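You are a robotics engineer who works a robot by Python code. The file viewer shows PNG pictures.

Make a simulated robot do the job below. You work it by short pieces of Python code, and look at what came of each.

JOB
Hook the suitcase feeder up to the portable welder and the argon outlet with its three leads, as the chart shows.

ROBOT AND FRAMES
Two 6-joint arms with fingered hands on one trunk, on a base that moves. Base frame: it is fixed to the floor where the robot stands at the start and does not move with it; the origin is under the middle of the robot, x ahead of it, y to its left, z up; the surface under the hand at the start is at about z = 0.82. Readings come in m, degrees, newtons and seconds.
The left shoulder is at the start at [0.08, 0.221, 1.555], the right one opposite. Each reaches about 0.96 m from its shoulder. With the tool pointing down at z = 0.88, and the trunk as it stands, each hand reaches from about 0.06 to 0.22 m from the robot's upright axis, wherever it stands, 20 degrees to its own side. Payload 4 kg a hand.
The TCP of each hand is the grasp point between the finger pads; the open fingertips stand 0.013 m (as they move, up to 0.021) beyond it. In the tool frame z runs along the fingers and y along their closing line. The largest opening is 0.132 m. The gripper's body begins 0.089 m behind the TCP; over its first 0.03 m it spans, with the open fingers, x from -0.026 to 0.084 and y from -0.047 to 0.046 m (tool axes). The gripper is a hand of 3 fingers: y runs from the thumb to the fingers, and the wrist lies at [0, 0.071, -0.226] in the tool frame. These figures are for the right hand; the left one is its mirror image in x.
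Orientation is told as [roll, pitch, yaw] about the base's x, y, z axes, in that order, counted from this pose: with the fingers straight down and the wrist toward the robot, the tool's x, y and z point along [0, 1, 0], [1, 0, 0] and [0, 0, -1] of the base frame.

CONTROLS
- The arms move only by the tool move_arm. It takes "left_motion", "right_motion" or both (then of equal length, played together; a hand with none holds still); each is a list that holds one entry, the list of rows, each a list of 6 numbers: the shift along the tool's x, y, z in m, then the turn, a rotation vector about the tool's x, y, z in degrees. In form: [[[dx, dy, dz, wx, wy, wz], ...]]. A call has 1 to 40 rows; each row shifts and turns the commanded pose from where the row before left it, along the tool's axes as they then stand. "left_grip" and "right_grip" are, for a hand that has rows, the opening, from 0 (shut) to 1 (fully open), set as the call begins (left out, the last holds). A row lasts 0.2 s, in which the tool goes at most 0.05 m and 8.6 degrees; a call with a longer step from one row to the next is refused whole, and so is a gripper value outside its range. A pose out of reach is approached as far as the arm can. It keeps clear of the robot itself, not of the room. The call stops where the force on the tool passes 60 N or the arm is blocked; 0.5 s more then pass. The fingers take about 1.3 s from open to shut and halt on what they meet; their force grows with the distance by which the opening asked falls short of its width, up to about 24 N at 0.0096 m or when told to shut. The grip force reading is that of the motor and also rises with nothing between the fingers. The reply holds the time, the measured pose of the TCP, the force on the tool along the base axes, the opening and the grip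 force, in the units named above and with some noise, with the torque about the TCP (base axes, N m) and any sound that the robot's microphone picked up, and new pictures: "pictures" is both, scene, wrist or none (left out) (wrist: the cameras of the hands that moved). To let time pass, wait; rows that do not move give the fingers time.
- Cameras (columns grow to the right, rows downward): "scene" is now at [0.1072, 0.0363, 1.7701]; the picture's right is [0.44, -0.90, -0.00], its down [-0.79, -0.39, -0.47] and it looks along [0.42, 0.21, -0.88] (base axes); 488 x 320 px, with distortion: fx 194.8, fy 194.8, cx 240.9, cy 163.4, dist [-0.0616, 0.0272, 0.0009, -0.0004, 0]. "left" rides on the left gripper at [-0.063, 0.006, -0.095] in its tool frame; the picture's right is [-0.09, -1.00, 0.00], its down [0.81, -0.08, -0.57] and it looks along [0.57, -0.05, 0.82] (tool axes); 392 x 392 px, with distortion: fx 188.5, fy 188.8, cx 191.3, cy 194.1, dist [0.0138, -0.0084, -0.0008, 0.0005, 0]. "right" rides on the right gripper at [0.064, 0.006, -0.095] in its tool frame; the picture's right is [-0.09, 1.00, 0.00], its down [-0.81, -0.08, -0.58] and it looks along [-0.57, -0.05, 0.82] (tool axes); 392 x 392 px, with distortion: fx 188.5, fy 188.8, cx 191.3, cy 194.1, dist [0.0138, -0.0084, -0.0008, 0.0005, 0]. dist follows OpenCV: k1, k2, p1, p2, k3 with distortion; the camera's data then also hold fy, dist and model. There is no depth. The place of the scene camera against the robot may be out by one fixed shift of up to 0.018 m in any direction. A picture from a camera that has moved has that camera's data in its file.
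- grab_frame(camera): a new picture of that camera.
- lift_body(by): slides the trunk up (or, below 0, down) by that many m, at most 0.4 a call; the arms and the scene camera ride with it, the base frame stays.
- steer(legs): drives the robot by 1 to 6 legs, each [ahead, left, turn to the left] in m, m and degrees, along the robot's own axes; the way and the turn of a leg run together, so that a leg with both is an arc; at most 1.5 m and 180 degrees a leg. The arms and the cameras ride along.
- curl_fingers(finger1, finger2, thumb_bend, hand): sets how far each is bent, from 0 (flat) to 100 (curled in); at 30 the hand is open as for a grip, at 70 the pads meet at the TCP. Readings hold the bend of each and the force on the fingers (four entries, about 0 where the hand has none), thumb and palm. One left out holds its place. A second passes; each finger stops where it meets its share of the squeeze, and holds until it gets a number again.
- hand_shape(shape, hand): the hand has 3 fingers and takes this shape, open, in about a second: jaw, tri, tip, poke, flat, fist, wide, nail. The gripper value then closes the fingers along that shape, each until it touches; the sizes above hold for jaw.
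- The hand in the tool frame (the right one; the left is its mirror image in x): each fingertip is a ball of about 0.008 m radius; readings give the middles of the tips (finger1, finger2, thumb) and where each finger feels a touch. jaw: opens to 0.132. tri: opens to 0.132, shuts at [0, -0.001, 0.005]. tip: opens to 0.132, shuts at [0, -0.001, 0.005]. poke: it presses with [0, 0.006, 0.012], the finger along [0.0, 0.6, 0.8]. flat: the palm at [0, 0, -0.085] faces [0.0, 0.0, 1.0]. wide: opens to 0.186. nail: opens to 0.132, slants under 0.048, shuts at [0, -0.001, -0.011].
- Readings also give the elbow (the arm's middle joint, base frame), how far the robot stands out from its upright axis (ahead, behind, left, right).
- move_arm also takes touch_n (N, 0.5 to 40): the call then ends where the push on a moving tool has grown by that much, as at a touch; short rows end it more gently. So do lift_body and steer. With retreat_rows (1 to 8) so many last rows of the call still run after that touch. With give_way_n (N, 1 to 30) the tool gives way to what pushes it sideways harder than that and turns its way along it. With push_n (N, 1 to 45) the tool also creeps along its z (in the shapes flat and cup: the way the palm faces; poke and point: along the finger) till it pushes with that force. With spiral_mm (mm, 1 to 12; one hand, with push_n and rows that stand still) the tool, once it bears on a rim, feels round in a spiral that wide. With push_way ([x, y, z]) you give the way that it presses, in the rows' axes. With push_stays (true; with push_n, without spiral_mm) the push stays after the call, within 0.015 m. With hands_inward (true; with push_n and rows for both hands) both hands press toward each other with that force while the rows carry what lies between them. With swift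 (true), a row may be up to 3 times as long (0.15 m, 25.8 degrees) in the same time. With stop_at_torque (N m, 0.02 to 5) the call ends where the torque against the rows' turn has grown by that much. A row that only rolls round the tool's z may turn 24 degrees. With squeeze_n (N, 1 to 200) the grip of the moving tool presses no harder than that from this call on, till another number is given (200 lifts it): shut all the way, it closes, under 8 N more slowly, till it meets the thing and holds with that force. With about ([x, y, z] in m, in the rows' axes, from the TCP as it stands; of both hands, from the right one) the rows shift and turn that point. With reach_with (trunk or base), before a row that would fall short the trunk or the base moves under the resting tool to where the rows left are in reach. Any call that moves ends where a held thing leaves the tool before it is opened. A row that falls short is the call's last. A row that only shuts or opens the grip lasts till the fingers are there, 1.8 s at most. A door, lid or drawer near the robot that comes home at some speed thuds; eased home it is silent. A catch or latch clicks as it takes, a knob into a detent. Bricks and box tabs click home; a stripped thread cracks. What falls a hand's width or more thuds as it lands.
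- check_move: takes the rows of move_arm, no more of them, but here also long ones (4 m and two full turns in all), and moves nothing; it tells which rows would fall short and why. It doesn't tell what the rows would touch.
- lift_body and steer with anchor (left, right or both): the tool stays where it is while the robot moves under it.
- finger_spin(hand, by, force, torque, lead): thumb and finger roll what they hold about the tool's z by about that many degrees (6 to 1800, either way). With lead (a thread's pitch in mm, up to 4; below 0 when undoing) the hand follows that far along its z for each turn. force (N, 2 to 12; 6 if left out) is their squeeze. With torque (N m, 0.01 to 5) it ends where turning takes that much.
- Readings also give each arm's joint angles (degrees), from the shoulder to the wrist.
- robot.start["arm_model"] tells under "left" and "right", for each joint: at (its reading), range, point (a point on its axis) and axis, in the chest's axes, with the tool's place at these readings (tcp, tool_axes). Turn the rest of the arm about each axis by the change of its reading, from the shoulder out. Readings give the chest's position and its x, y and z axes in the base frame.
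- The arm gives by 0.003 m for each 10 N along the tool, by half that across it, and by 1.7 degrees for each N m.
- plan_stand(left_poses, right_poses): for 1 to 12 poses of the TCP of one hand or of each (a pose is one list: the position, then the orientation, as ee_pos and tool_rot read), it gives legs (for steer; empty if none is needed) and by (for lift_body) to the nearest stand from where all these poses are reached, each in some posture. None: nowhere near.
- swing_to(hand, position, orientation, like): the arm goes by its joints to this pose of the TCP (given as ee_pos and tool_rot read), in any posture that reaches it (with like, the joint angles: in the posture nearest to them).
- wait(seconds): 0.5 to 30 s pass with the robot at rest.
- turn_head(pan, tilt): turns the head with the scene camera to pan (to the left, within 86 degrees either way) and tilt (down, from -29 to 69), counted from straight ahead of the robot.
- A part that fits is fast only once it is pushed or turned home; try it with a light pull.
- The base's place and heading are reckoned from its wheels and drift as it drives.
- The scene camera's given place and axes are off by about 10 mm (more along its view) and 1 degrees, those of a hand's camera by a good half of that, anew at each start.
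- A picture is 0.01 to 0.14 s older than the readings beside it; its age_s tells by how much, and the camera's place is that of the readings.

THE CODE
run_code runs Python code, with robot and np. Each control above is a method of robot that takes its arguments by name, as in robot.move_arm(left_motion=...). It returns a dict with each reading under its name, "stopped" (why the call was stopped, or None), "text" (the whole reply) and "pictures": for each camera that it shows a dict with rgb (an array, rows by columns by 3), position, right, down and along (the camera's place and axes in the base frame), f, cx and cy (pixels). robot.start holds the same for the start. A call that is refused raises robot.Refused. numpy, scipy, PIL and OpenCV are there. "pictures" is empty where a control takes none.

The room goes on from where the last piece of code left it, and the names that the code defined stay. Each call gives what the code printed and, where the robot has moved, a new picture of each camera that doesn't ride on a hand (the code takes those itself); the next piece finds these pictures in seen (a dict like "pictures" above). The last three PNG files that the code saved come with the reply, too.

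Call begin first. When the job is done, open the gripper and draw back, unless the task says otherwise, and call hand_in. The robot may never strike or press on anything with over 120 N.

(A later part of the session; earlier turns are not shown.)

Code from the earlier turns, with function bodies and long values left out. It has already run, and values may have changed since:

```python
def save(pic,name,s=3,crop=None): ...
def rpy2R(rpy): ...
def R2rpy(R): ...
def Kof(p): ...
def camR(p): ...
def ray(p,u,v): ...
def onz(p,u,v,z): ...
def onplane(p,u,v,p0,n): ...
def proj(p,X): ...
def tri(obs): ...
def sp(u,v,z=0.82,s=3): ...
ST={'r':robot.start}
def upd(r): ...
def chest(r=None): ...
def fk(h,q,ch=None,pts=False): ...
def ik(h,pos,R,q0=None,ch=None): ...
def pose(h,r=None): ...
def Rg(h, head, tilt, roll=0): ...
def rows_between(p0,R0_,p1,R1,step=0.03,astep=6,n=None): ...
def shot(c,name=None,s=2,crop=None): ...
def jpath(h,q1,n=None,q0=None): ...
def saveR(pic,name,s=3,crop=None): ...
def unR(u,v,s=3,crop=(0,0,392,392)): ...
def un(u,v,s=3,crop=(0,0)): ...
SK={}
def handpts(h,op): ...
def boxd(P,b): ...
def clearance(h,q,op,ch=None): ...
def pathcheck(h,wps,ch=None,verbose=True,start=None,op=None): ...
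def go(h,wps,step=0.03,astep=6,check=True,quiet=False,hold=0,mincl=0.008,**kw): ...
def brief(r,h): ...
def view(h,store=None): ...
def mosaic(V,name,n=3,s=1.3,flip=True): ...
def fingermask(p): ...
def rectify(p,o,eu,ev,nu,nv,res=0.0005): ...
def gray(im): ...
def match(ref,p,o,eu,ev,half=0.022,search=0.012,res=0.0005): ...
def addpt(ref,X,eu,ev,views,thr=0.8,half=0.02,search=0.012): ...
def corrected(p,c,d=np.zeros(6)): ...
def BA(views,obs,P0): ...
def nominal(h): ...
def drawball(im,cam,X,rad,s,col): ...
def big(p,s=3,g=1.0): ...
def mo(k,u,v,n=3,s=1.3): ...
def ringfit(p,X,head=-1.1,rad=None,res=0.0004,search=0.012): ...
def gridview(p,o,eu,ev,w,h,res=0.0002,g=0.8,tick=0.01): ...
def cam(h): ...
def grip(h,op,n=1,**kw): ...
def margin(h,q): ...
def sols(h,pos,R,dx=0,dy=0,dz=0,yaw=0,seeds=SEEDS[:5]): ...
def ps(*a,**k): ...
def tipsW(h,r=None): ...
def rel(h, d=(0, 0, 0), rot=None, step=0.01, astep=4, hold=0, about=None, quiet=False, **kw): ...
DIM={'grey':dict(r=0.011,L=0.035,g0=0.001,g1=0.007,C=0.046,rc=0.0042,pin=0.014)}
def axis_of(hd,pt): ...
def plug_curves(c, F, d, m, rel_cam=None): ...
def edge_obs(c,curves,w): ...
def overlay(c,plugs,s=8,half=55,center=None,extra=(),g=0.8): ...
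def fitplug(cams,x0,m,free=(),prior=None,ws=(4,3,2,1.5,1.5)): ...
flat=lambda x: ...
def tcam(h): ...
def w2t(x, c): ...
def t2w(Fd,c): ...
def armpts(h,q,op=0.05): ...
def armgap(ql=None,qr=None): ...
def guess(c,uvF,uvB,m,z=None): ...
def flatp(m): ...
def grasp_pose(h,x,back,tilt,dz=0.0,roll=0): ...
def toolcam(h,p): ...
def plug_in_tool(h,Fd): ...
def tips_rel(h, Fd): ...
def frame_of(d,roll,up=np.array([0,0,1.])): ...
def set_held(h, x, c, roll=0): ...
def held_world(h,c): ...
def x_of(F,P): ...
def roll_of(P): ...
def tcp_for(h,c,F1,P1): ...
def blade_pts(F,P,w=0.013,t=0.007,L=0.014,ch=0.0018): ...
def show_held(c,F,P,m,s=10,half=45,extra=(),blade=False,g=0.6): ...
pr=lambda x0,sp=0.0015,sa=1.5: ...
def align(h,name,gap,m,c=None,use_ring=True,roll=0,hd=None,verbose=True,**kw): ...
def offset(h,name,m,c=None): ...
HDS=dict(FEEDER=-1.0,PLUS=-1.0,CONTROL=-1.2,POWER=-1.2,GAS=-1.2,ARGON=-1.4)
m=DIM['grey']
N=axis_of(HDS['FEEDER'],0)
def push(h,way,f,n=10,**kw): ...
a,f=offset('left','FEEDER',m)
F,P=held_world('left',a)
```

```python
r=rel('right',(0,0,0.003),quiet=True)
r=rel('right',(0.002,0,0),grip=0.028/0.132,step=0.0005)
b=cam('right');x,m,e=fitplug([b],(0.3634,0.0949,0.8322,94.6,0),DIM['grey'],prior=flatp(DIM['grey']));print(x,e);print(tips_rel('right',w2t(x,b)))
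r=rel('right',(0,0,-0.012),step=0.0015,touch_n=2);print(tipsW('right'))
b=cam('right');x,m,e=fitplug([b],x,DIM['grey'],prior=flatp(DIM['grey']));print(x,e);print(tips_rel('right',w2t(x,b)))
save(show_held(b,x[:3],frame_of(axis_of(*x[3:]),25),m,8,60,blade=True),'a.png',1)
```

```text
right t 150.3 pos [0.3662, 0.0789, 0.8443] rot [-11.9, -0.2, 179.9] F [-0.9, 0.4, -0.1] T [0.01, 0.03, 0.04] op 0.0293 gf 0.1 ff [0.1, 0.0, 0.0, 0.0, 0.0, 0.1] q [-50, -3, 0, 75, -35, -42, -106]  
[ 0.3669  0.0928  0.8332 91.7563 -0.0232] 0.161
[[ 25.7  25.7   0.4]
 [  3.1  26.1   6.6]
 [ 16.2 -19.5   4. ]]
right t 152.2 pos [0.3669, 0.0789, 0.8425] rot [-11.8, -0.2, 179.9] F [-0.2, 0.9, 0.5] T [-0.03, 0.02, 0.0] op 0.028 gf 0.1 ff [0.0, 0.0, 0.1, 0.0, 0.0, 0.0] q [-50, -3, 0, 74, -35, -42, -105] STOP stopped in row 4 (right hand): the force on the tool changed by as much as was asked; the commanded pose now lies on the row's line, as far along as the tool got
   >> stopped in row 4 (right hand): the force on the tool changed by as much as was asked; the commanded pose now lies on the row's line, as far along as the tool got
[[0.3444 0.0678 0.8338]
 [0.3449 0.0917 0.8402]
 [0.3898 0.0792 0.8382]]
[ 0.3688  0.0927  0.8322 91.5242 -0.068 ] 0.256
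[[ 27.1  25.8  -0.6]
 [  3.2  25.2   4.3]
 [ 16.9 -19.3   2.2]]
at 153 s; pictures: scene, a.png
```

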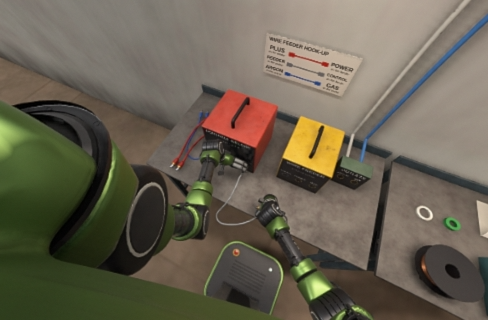

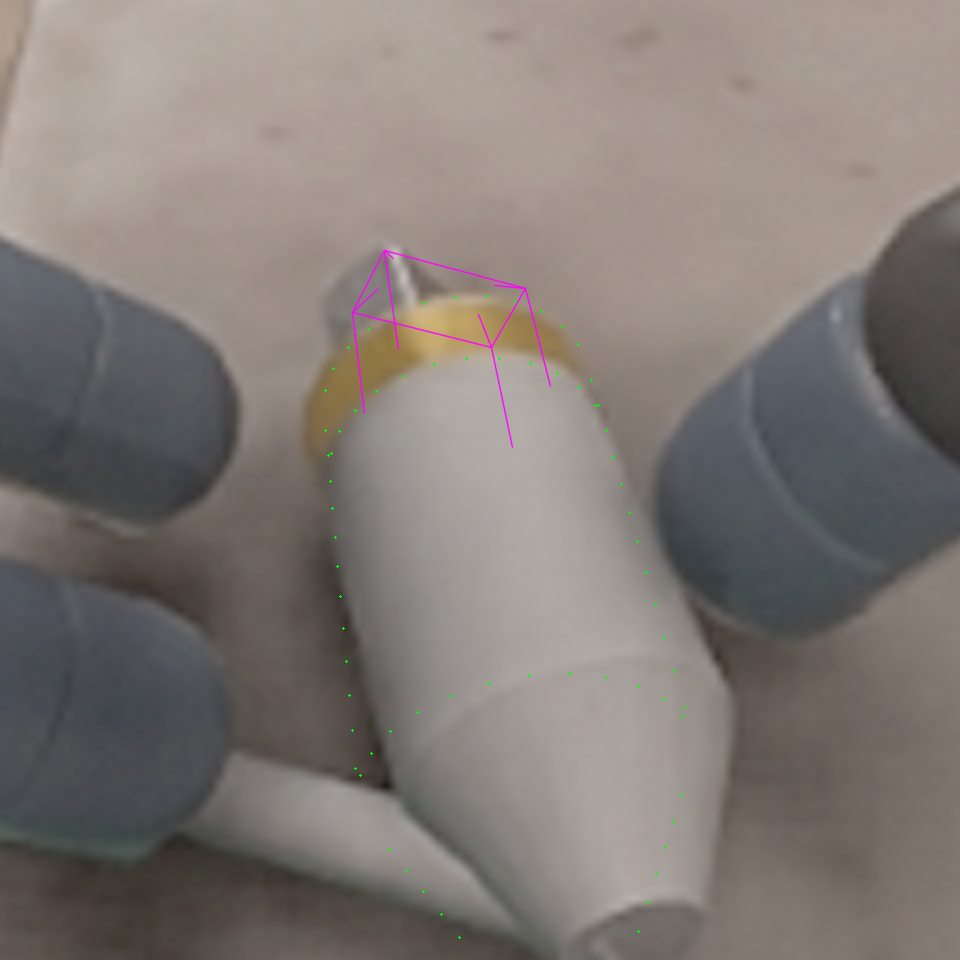

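```python
x,m,e=fitplug([b],(0.3675,0.0927,0.8322,101,0),DIM['grey'],prior=flatp(DIM['grey']),ws=(6,4,3,2,1.5));print(x,e);print(tips_rel('right',w2t(x,b)))
r=rel('right',(0.003,-0.001,0.0005),rot=(0,0,8),step=0.002,astep=2)
b=cam('right');x,m,e=fitplug([b],x,DIM['grey'],prior=flatp(DIM['grey']),ws=(6,4,3,2,1.5));print(x,e);print(tips_rel('right',w2t(x,b)))
r=rel('right',(0,0,-0.006),step=0.001,touch_n=2.5);print(tipsW('right'))
r=grip('right',0,5);brief(r,'right')
b=cam('right');x,m,e=fitplug([b],x,DIM['grey'],prior=flatp(DIM['grey']),ws=(6,4,3,2,1.5));print(x,e);print(tips_rel('right',w2t(x,b)))
save(show_held(b,x[:3],frame_of(axis_of(*x[3:]),45),m,8,60,blade=True),'a.png',1)
```

```text
[ 0.3673  0.0927  0.8324 99.1365 -0.1003] 0.199
[[ 23.7  27.6  -0.8]
 [  0.1  23.8   4. ]
 [ 19.6 -18.4   1.9]]
right t 154.3 pos [0.3714, 0.0771, 0.8427] rot [-11.7, -0.2, -172.3] F [0.4, -0.2, 0.5] T [0.02, 0.05, 0.0] op 0.0278 gf 0.0 ff [0.0, 0.0, 0.0, 0.1, 0.1, 0.0] q [-47, -3, 0, 74, -29, -37, -118]  
[  0.369    0.0908   0.8335 104.1084  -0.0684] 0.266
[[ 22.5  26.1  -0.5]
 [ -0.4  24.9   4.9]
 [ 16.8 -18.3   2.9]]
right t 156.6 pos [0.3693, 0.0784, 0.8411] rot [-11.7, -0.2, -172.3] F [-0.4, -0.7, 2.5] T [-0.03, 0.05, 0.01] op 0.0286 gf 0.2 ff [0.0, 0.1, 0.0, 0.0, 0.0, 0.0] q [-47, -3, 0, 74, -29, -36, -118] STOP stopped in row 5 (right hand): the force on the tool changed by as much as was asked; the commanded pose now lies on the row's line, as far along as the tool got
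   >> stopped in row 5 (right hand): the force on the tool changed by as much as was asked; the commanded pose now lies on the row's line, as far along as the tool got
[[0.349  0.0649 0.8343]
 [0.3458 0.0881 0.8388]
 [0.3919 0.0818 0.8368]]
right t 158.6 pos [0.3696, 0.0786, 0.8414] rot [-11.7, -0.2, -172.3] F [0.5, -0.7, 2.8] T [-0.06, 0.01, 0.03] op 0.0178 gf 24.0 ff [7.9, 9.3, 0.0, 0.0, 18.8, 0.1] q [-47, -3, 0, 74, -29, -36, -118]  
[ 0.3709  0.0901  0.8344 98.2909  0.0267] 0.174
[[ 25.4  19.1  -3.1]
 [  1.9  20.5   2.2]
 [ 15.  -10.3   2.5]]
at 159 s; pictures: scene, a.png
```

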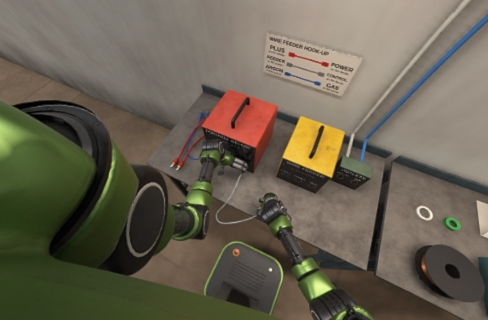

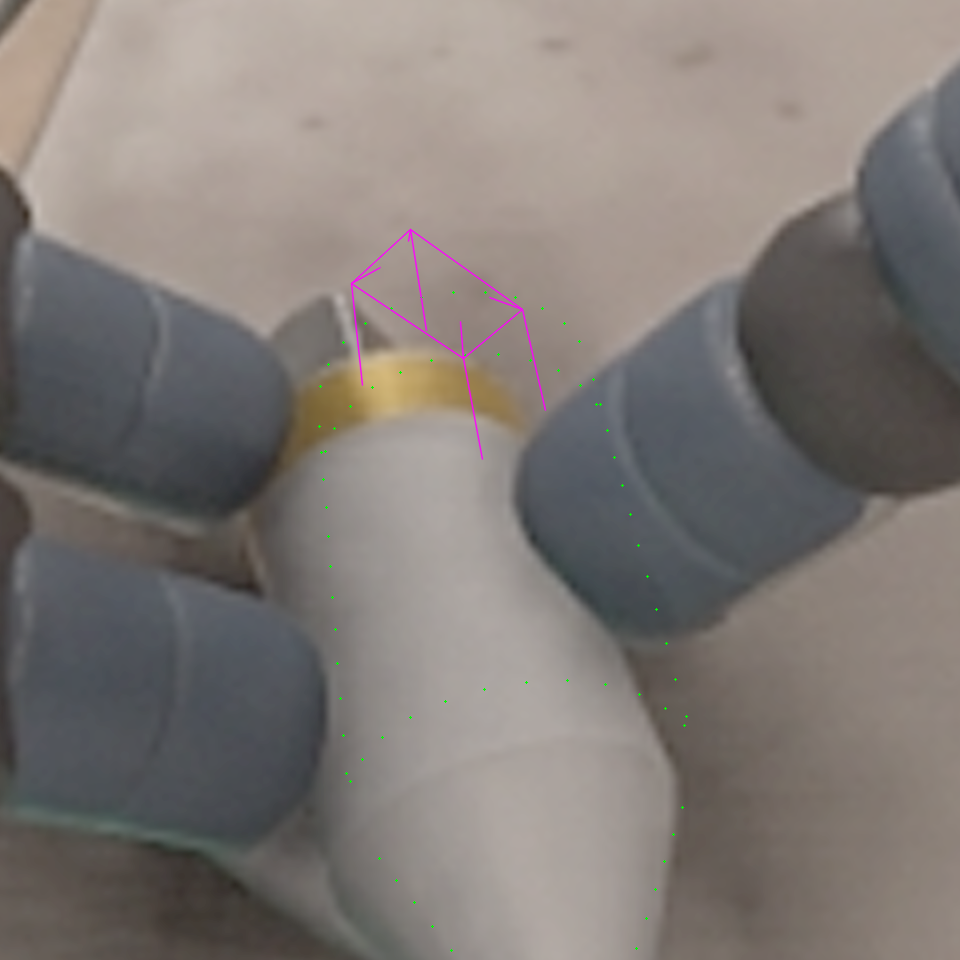

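```python
r=rel('right',(0,0,0.02),step=0.005)
wps=[((0.42,0.07,0.875),Rg('right',90,18)),((0.478,0.09,0.885),Rg('right',80,27))]
pathcheck('right',wps);print(armgap(qr=ST['end'][2]))
r=go('right',wps,step=0.012,astep=3)
b=cam('right');saveR(b,'b.png',3)
a=cam('left');F,P=held_world('left',a)
save(show_held(b,F,P,DIM['grey'],12,40,blade=True,extra=[SK['FEEDER']]),'a.png',1)
```

```text
right t 160.5 pos [0.3703, 0.0786, 0.8547] rot [-11.7, -0.1, -172.3] F [0.5, 0.8, 2.0] T [0.0, -0.03, 0.0] op 0.0004 gf 0.1 ff [0.1, 0.0, 0.1, 0.0, 1.1, 0.1] q [-47, -4, 0, 78, -27, -39, -120] STOP stopped in row 5 (right hand): the held thing left the tool; the commanded pose is now the measured one
   >> stopped in row 5 (right hand): the held thing left the tool; the commanded pose is now the measured one
  wp [0.42  0.07  0.875] [ -39.   -2.    0.   77.  -22.  -36. -121.] err 0.0000 margin 50.9 {'table': 0.025}
  wp [0.478 0.09  0.885] [ -35.    4.    0.   70.  -24.  -31. -109.] err 0.0000 margin 50.9 {'feeder': 0.032, 'table': 0.025}
0.10144616046588133
right t 163.5 pos [0.4765, 0.09, 0.8853] rot [-27.1, 0.0, 170.3] F [0.0, -0.2, 0.8] T [0.02, 0.01, -0.02] op 0.0001 gf 23.8 ff [0.0, 0.0, 0.0, 0.1, 0.0, 0.0] q [-36, 3, 0, 72, -24, -31, -109]
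at 165 s; pictures: scene, b.png, a.png
```

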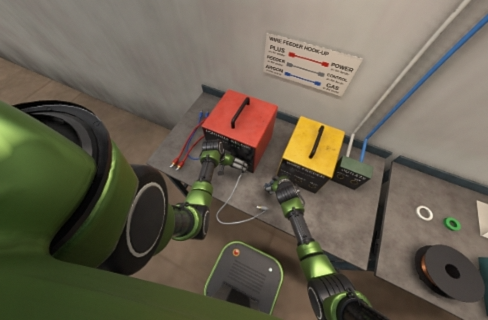

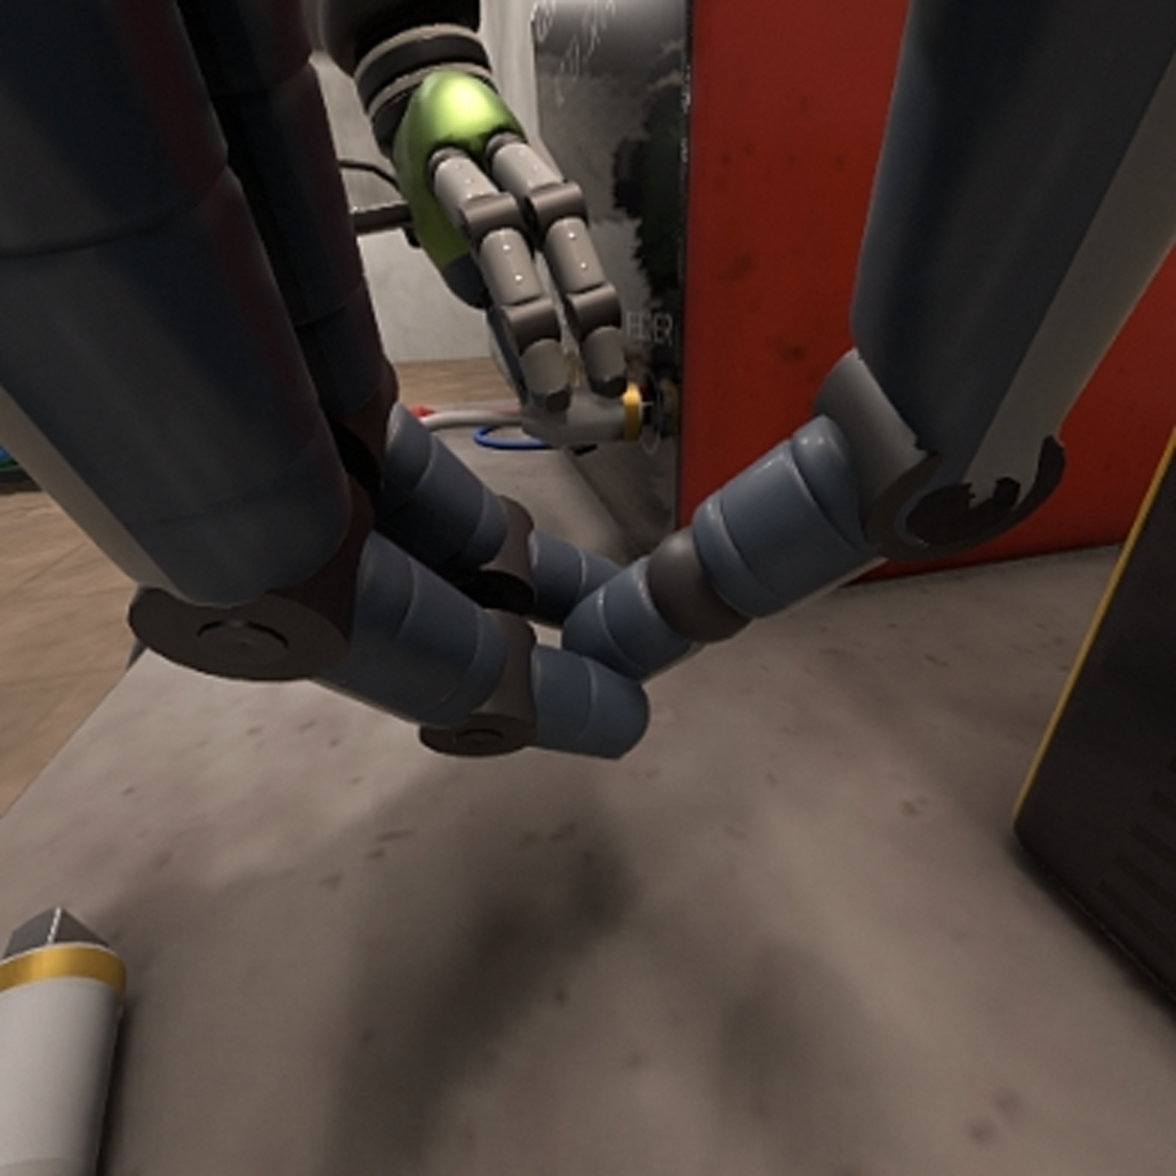

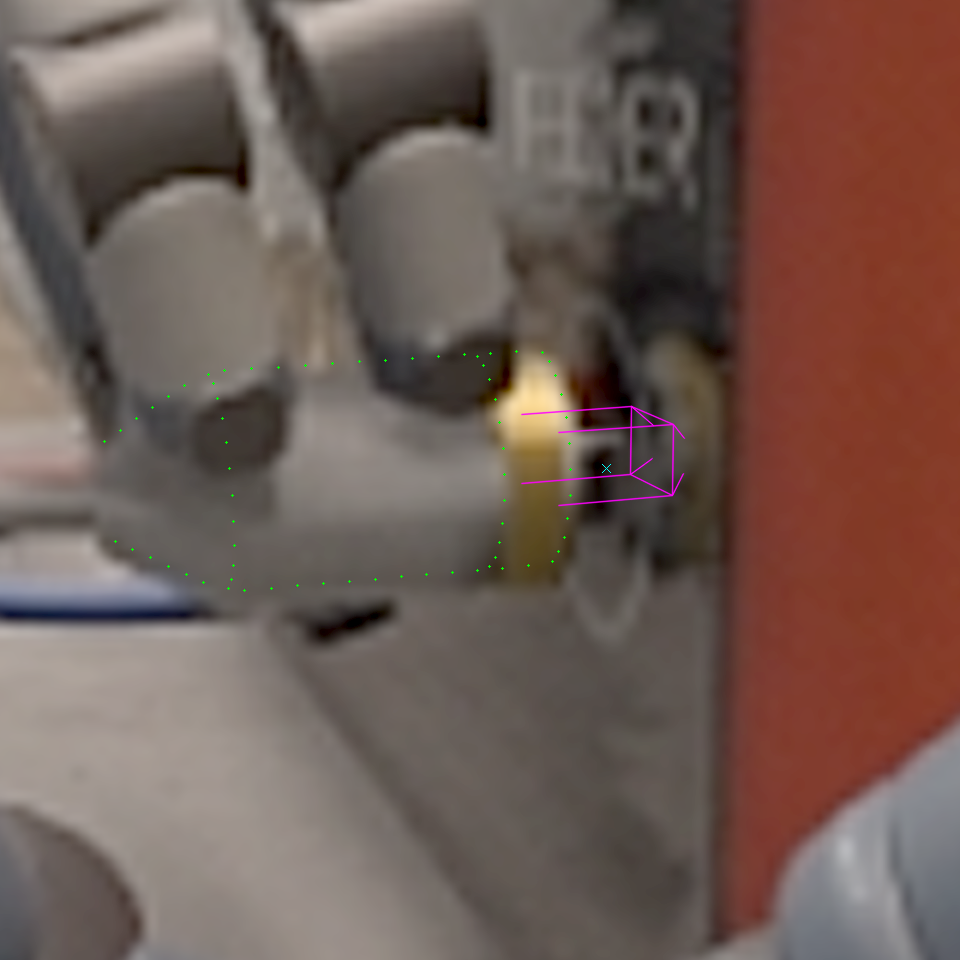

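```python
def look2(name,m,h='left',blade=False,s=11,half=36):
    o='right' if h=='left' else 'left'
    a=cam(h);b=cam(o);F,P=held_world(h,a)
    T=F+m['pin']*P[:,0];print('tip - map',((T-SK[name])@frame_of(axis_of(HDS[name],0),0)*1000).round(1),'axis',x_of(F,P)[3:].round(1),'roll %.1f'%roll_of(P))
    save(np.hstack([show_held(c,F,P,m,s,half,blade=blade,extra=[SK[name]]) for c in(a,b)]),'a.png',1)
    return a,b
r=push('left',N,18,15,give_way_n=2)
a,b=look2('FEEDER',DIM['grey'])
```

```text
left t 167.7 pos [0.5103, 0.2396, 0.9004] rot [18.3, -46.6, -98.6] F [-16.3, 1.1, 1.5] T [0.0, 0.0, -0.04] op 0.0176 gf 24.3 ff [10.8, 12.3, 0.0, 0.0, 21.6, 0.1] q [20, 6, 0, 71, 12, -67, -110]  
   >> heard: snap
moved [ 4.9 -0.3 -0.8]
tip - map [15.   2.2 -0.9] axis [-0.4 -1.3] roll -0.2
at 169 s; pictures: scene, a.png
```

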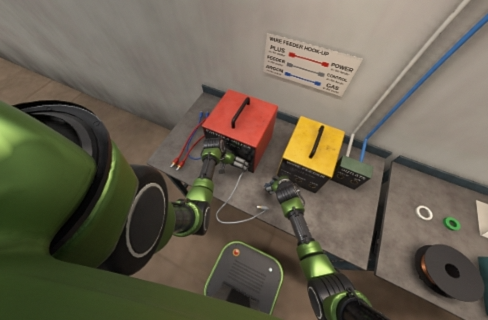

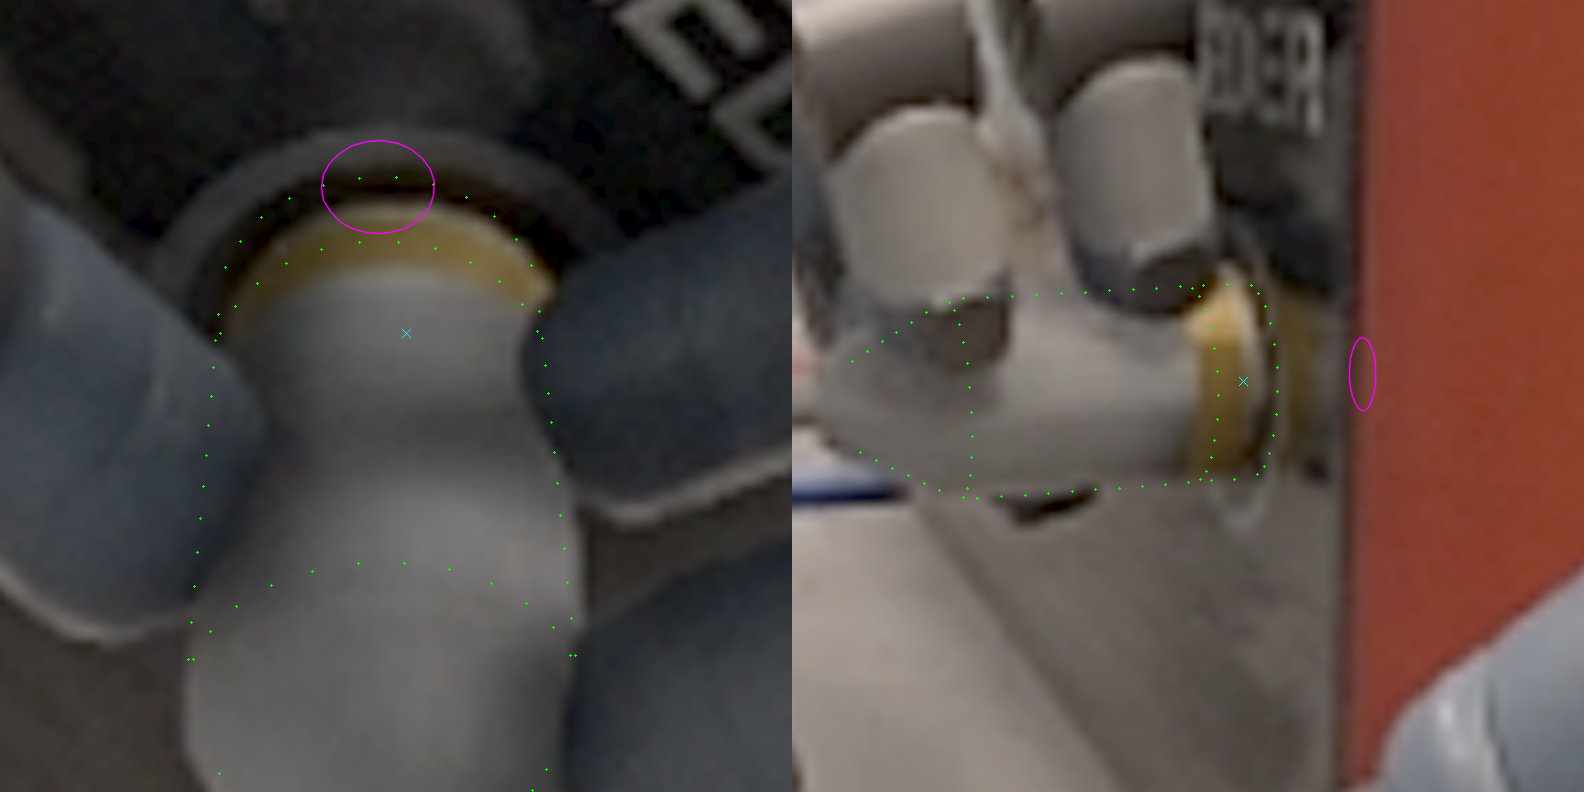

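```python
r=upd(robot.wait(seconds=0.5));brief(r,'left')
r=push('left',-N,4,8)
a,b=look2('FEEDER',DIM['grey'])
```

```text
left t 169.2 pos [0.5104, 0.2395, 0.9003] rot [18.3, -46.6, -98.6] F [-17.9, 1.6, 1.8] T [0.01, 0.03, -0.03] op 0.0176 gf 24.1 ff [10.9, 12.5, 0.0, 0.0, 21.6, 0.0] q [20, 6, 0, 71, 12, -67, -110]  
left t 171.0 pos [0.5084, 0.2414, 0.9021] rot [19.4, -46.3, -99.0] F [5.6, -0.9, -1.1] T [-0.03, -0.03, 0.02] op 0.0167 gf 24.3 ff [10.0, 10.0, 0.0, 0.0, 19.6, 0.0] q [20, 4, 0, 73, 12, -67, -110]  
moved [-2.   1.9  1.8]
tip - map [13.6  3.1  2.7] axis [ 0.  -0.5] roll -0.1
at 172 s; pictures: scene, a.png
```

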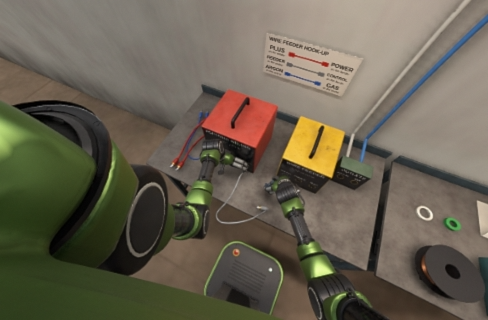

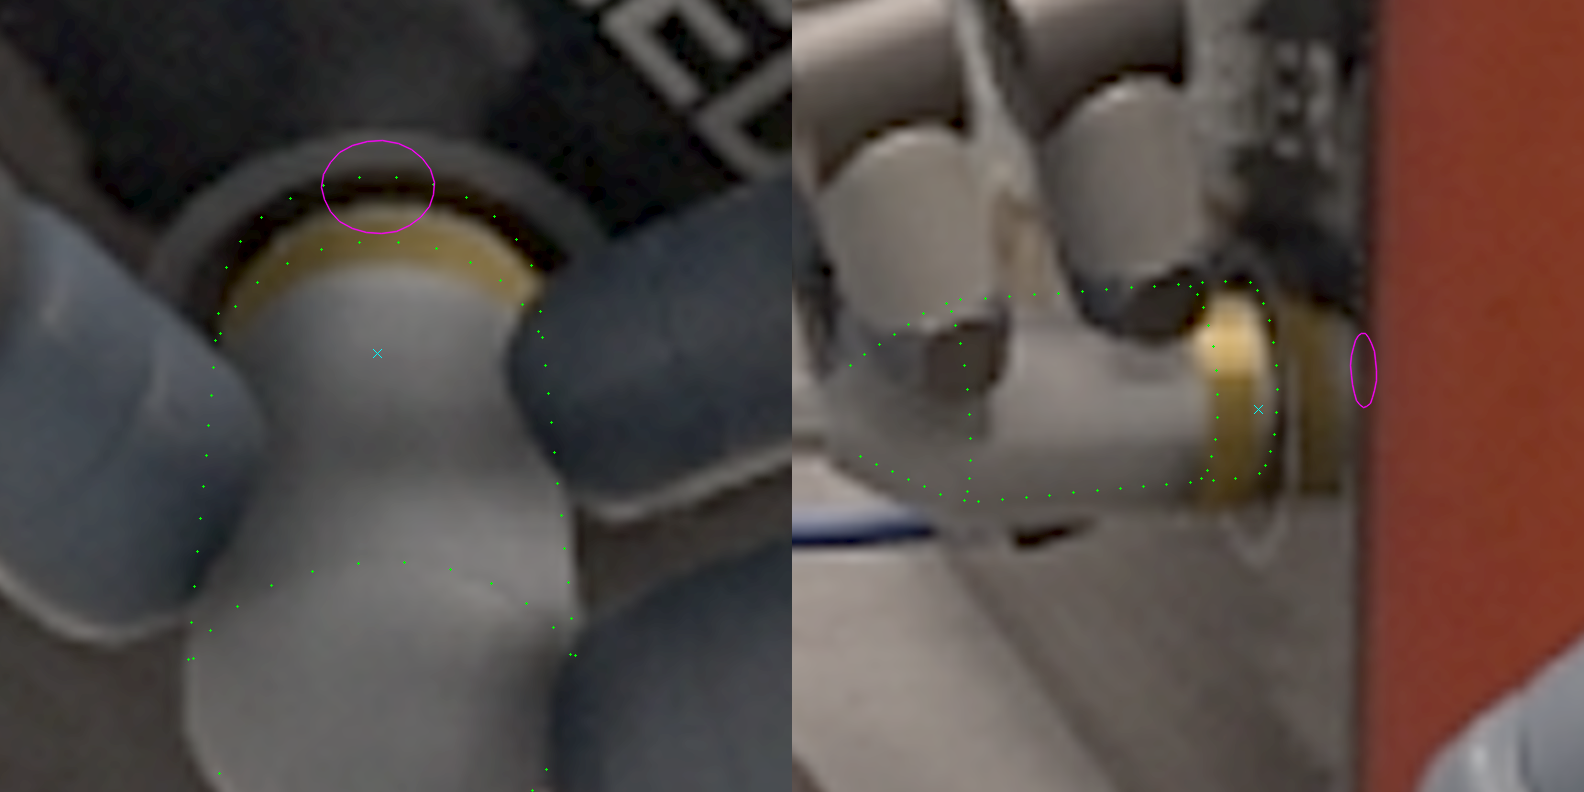

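```python
def release(h,op=0.042,back=0.05,Nn=None):
    r=grip(h,op,3);p,R=pose(h)
    d=-R[:,2]*back-(0.012*Nn if Nn is not None else 0)
    return rel(h,d,step=0.008,touch_n=8)
r=push('left',N,2,5)
r=release('left',Nn=N)
r=rel('left',(-0.04,0,0.0),step=0.015)
b=cam('right');saveR(b,'b.png',3)
x,m,e=fitplug([b],np.r_[SK['FEEDER']-0.001*N,-1,0],DIM['grey'],prior=lambda x:np.r_[(x[1]-SK['FEEDER'][1])/0.0005,(x[3]+1)/1]);print(x,e)
save(overlay(b,[(x,m)],12,35,extra=[SK['FEEDER']]),'a.png',1)
```

```text
left t 173.2 pos [0.5087, 0.2405, 0.9025] rot [18.9, -46.3, -98.8] F [-6.1, 0.8, -0.3] T [0.02, -0.04, 0.02] op 0.0168 gf 24.0 ff [10.6, 10.6, 0.0, 0.0, 21.0, 0.0] q [20, 5, 0, 72, 12, -67, -110]  
moved [ 0.3 -1.   0.4]
left t 178.2 pos [0.488, 0.2761, 0.9348] rot [18.9, -46.4, -98.8] F [-0.1, -0.6, 0.1] T [0.0, 0.0, -0.01] op 0.0416 gf 0.0 ff [0.0, 0.0, 0.1, 0.0, 0.1, 0.0] q [26, 2, 0, 81, 12, -74, -114]  
left t 179.3 pos [0.4494, 0.2773, 0.933] rot [18.9, -46.4, -98.8] F [-0.7, -0.2, 0.2] T [-0.03, -0.03, -0.02] op 0.0416 gf 0.1 ff [0.0, 0.0, 0.1, 0.0, 0.1, 0.0] q [29, -3, 0, 86, 13, -75, -117]  
[ 0.531   0.2326  0.895  -0.9093 -2.6397] 0.243
at 180 s; pictures: scene, b.png, a.png
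```

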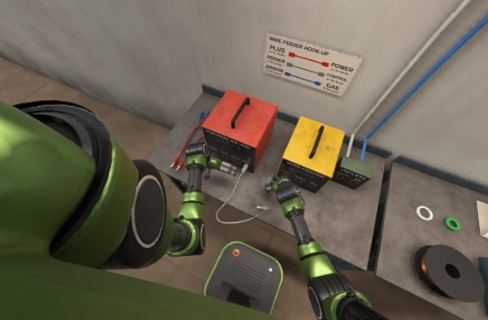

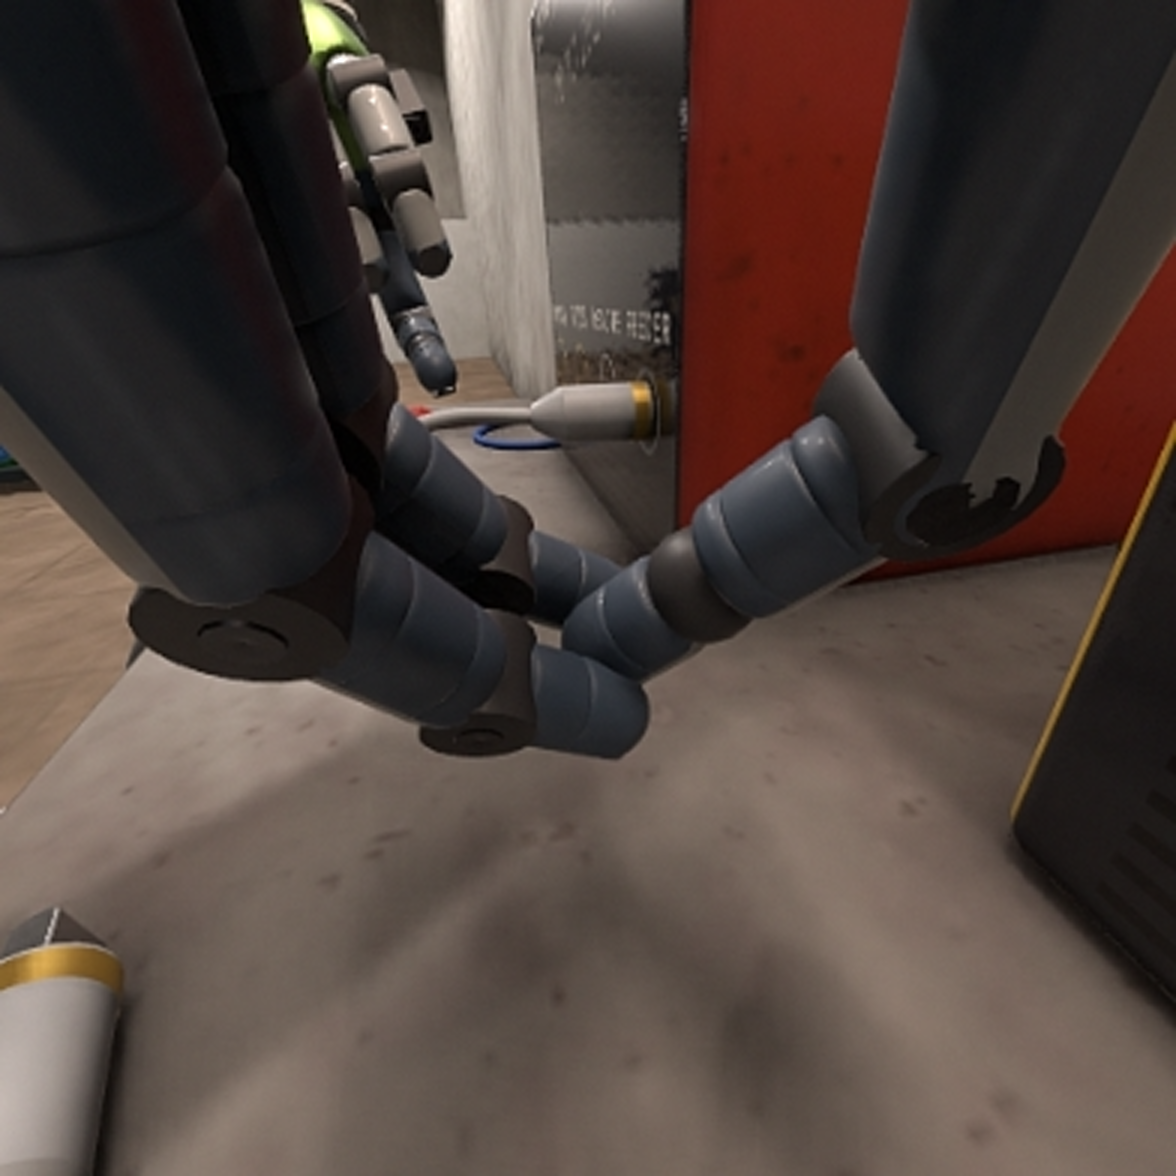

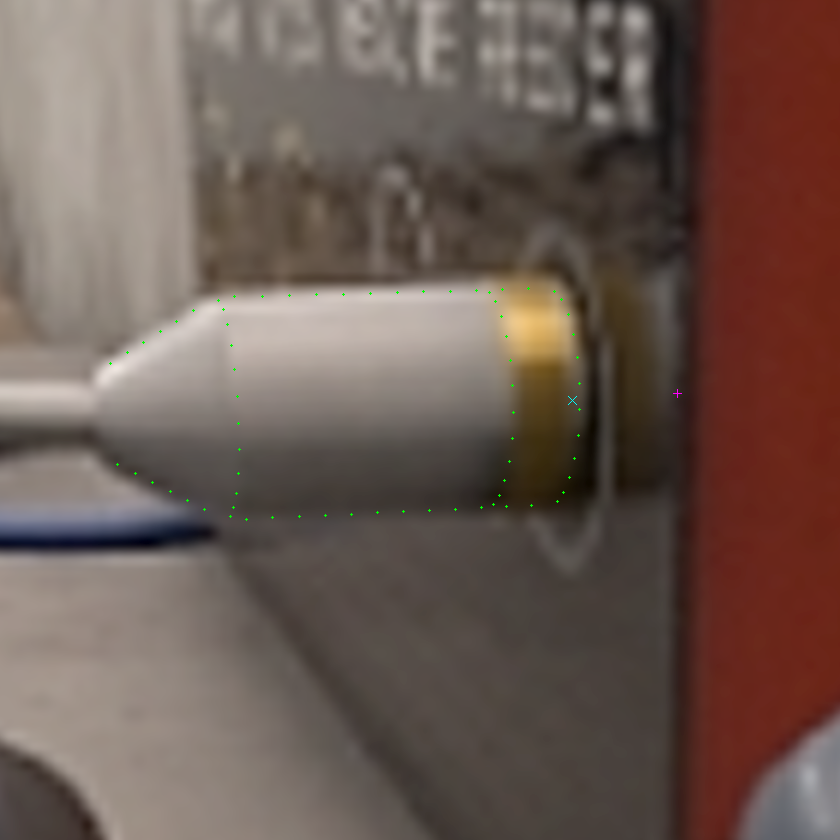

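```python
b=cam('right');x0=guess(b,unR(62,985),unR(30,1170),DIM['grey']);print(x0)
r=go('right',[((0.478,0.02,0.92),Rg('right',70,27)),((0.50,-0.19,0.92),Rg('right',55,30))],grip=0.03/0.132)
r=go('left',[((0.45,0.24,0.97),Rg('left',0,15,-10))])
r=upd(robot.steer(legs=[[-0.05,0,0]]));print(r['robot x, y, heading'],r['stopped'],r['left_ee_pos'],r['right_ee_pos'])
print(ps('left',(0.372,0.055,0.835),Rg('left',100,12)),ps('left',(0.372,0.045,0.87),Rg('left',100,12)))
a=cam('left');b=cam('right');mosaic([a,b],'a.png',2,2)
for n in('CONTROL','POWER','GAS'): print(n,SK[n],ringfit(b,SK[n],rad=0.0155))
print(SK['PLUS'],ringfit(a,SK['PLUS'],rad=0.0155))
```

```text
[  0.3727   0.0852   0.8325 108.2459   0.    ]
right t 183.0 pos [0.4997, -0.1903, 0.9196] rot [-30.0, 0.0, 144.9] F [0.6, 0.6, 0.5] T [0.0, 0.01, 0.02] op 0.0313 gf 0.1 ff [0.1, 0.0, 0.0, 0.1, 0.1, 0.0] q [4, -11, 0, 92, 0, -32, -138]  
left t 185.5 pos [0.4469, 0.2398, 0.9696] rot [15.3, -9.9, -89.9] F [-0.2, -1.2, 0.4] T [0.01, 0.01, -0.01] op 0.0416 gf 0.1 ff [0.0, 0.0, 0.0, 0.0, 0.0, 0.0] q [-2, -11, 0, 106, -31, -83, -80]  
[-0.0499, 0.0006, 0.2] None [0.3985, 0.2408, 0.9706] [0.45, -0.191, 0.9198]
[[-25, 24, 37, 14, -100, 37]] [[-27, 20, 50, 16, -109, 41]]
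CONTROL [0.5612 0.0347 0.8955] (0.7617663741111755, array([0.5612, 0.0321, 0.896 ]), 0.0155)
POWER [ 0.5597 -0.037   0.8954] (0.8840567469596863, array([ 0.5597, -0.04  ,  0.8958]), 0.0155)
GAS [ 0.5582 -0.1085  0.8952] (0.9065202474594116, array([ 0.5581, -0.1117,  0.8955]), 0.0155)
[0.5358 0.3641 0.8946] (0.22781029343605042, array([0.5356, 0.353 , 0.8986]), 0.0155)
at 188 s; pictures: scene, a.png
```

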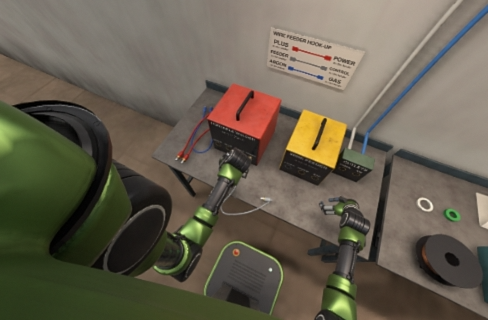

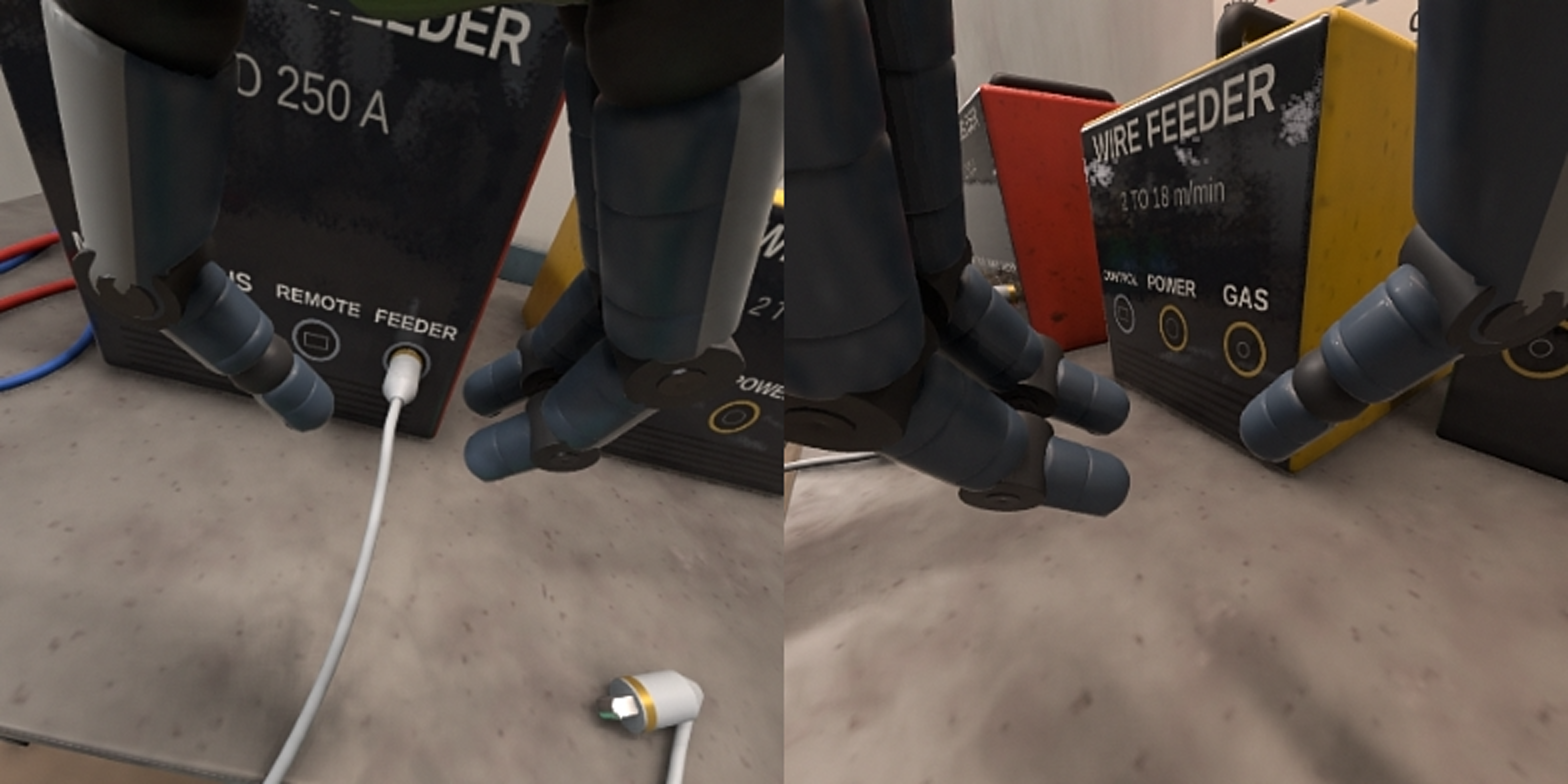

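```python
m=DIM['grey']
x0=guess(a,unR(630,706,2),unR(700,692,2),m);print(x0)
x,m,e=fitplug([a],(0.3727,0.085,0.8325,107,0),m,prior=flatp(m),ws=(6,4,3,2,1.5));print(x,e);save(overlay(a,[(x,m)],10,35),'b.png',1)
pg,Rp=grasp_pose('left',x,0.0205,12,0.025)
wps=[((0.40,0.10,0.93),Rg('left',15,15)),((0.39,0.075,0.885),Rg('left',45,12)),(pg,Rp)]
pathcheck('left',wps);print(armgap(ql=ST['end'][2]))
r=go('left',wps)
a=cam('left');x,m,e=fitplug([a],x,m,prior=flatp(m),ws=(8,6,4,3,2,1.5));print(x,e);print(tips_rel('left',w2t(x,a)))
save(show_held(a,x[:3],frame_of(axis_of(*x[3:]),45),m,8,60,blade=True),'a.png',1)
```

```text
[  0.3707   0.0889   0.8325 105.1736   0.    ]
[  0.3709   0.0907   0.8324 105.5549   0.1858] 0.227
  wp [0.4  0.1  0.93] [ -31.    2.    0.   83.  -38. -106.  -42.] err 0.0000 margin 9.2 {}
  wp [0.39  0.075 0.885] [ -31.   13.    0.   63.  -19. -112.  -11.] err 0.0000 margin 2.6 {'table': 0.046}
  wp [0.3767 0.07   0.862 ] [ -22.   19.    0.   49.   16. -107.   42.] err 0.0000 margin 1.3 {'table': 0.023}
0.1252491990633321
left t 193.1 pos [0.3782, 0.0708, 0.8635] rot [12.0, -0.2, 15.5] F [-0.4, -0.7, 0.9] T [0.01, -0.03, 0.0] op 0.0416 gf 0.1 ff [0.0, 0.0, 0.0, 0.0, 0.0, 0.0] q [-22, 18, 0, 51, 16, -107, 42]  
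[  0.3709   0.0876   0.8317 104.7722  -0.0921] 0.24
[[ 30.4 -31.4  23.9]
 [  6.8 -31.1  29.3]
 [ 19.5  27.5  27.3]]
at 194 s; pictures: scene, b.png, a.png
```

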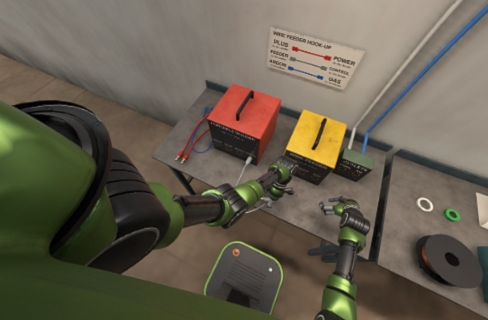

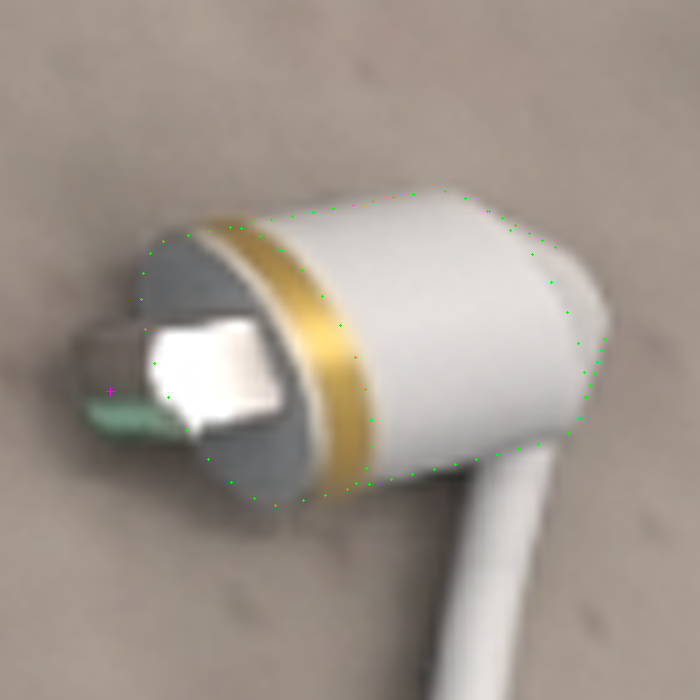

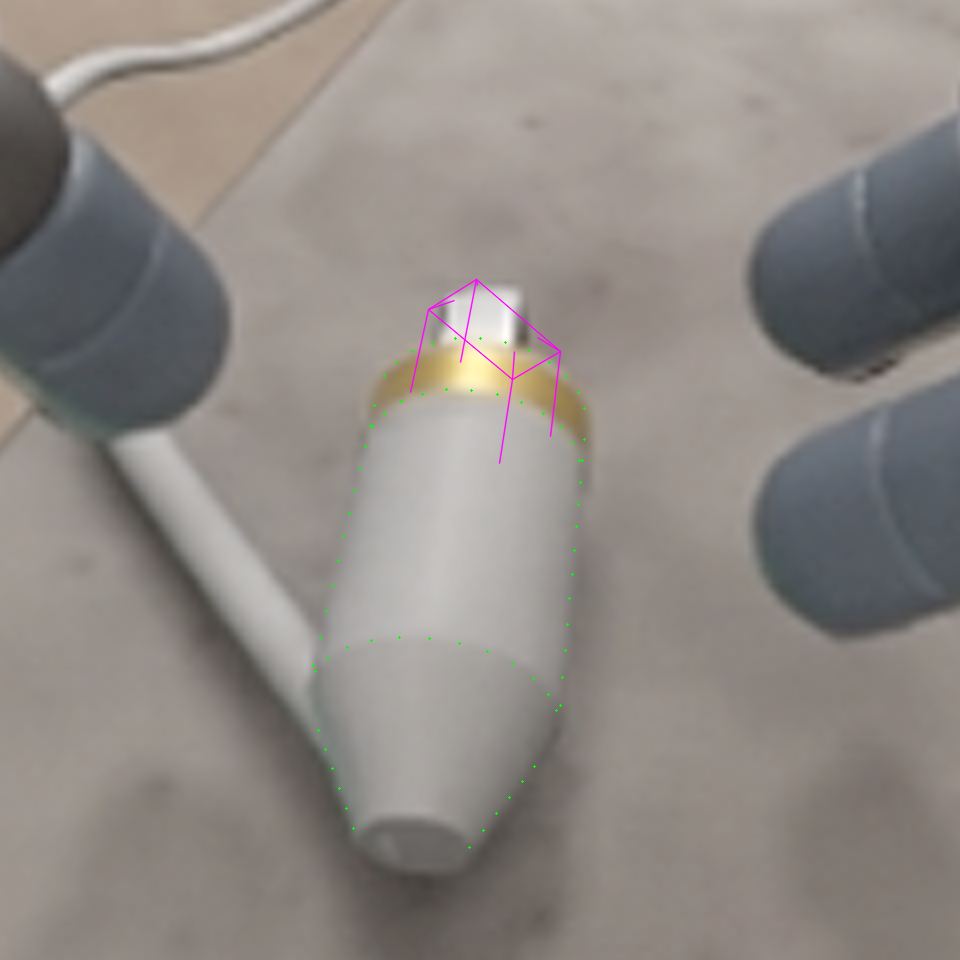

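```python
def tip_pose(h,k,X,R,tips=None):
    T=np.array(ST['r'][h+'_fingertips'] if tips is None else tips);t=T[k] if np.isscalar(k) else T[list(k)].mean(0)
    return np.array(X)-R@t
d=axis_of(x[3],0);l=np.array([-d[1],d[0],0]);tail=x[:3]-0.040*d
Rr=Rg('left',95,6)
X0=x[:3]+0.0085*d+0.0165*l;X0[2]=0.8345
p0=tip_pose('left',2,X0,Rr)
r=grip('left',0.06,2);p0=tip_pose('left',2,X0,Rr)
r=go('left',(p0+[0,0,0.022],Rr),mincl=0,quiet=True)
r=rel('left',(0,0,p0[2]-pose('left')[0][2]),step=0.003,touch_n=2);print(tipsW('left'))
a=cam('left');x,m,e=fitplug([a],x,m,prior=flatp(m),ws=(8,6,4,3,2,1.5));print(x,e);print(tips_rel('left',w2t(x,a)))
saveR(a,'a.png',3)
```

```text
left t 198.2 pos [0.3925, 0.096, 0.8376] rot [6.2, 0.1, 5.2] F [-0.5, -0.1, -0.4] T [0.0, 0.01, 0.0] op 0.0595 gf 0.0 ff [0.0, 0.0, 0.0, 0.0, 0.1, 0.0] q [-18, 20, 0, 44, 11, -103, 25]  
[[0.431  0.0886 0.8312]
 [0.4293 0.1112 0.8336]
 [0.3531 0.0925 0.8343]]
[  0.3719   0.0883   0.8318 105.0249  -0.1922] 0.199
[[ 17.5 -56.7  -0.9]
 [ -4.7 -60.8   1.6]
 [ -6.5  17.6   2.4]]
at 199 s; pictures: scene, a.png
```

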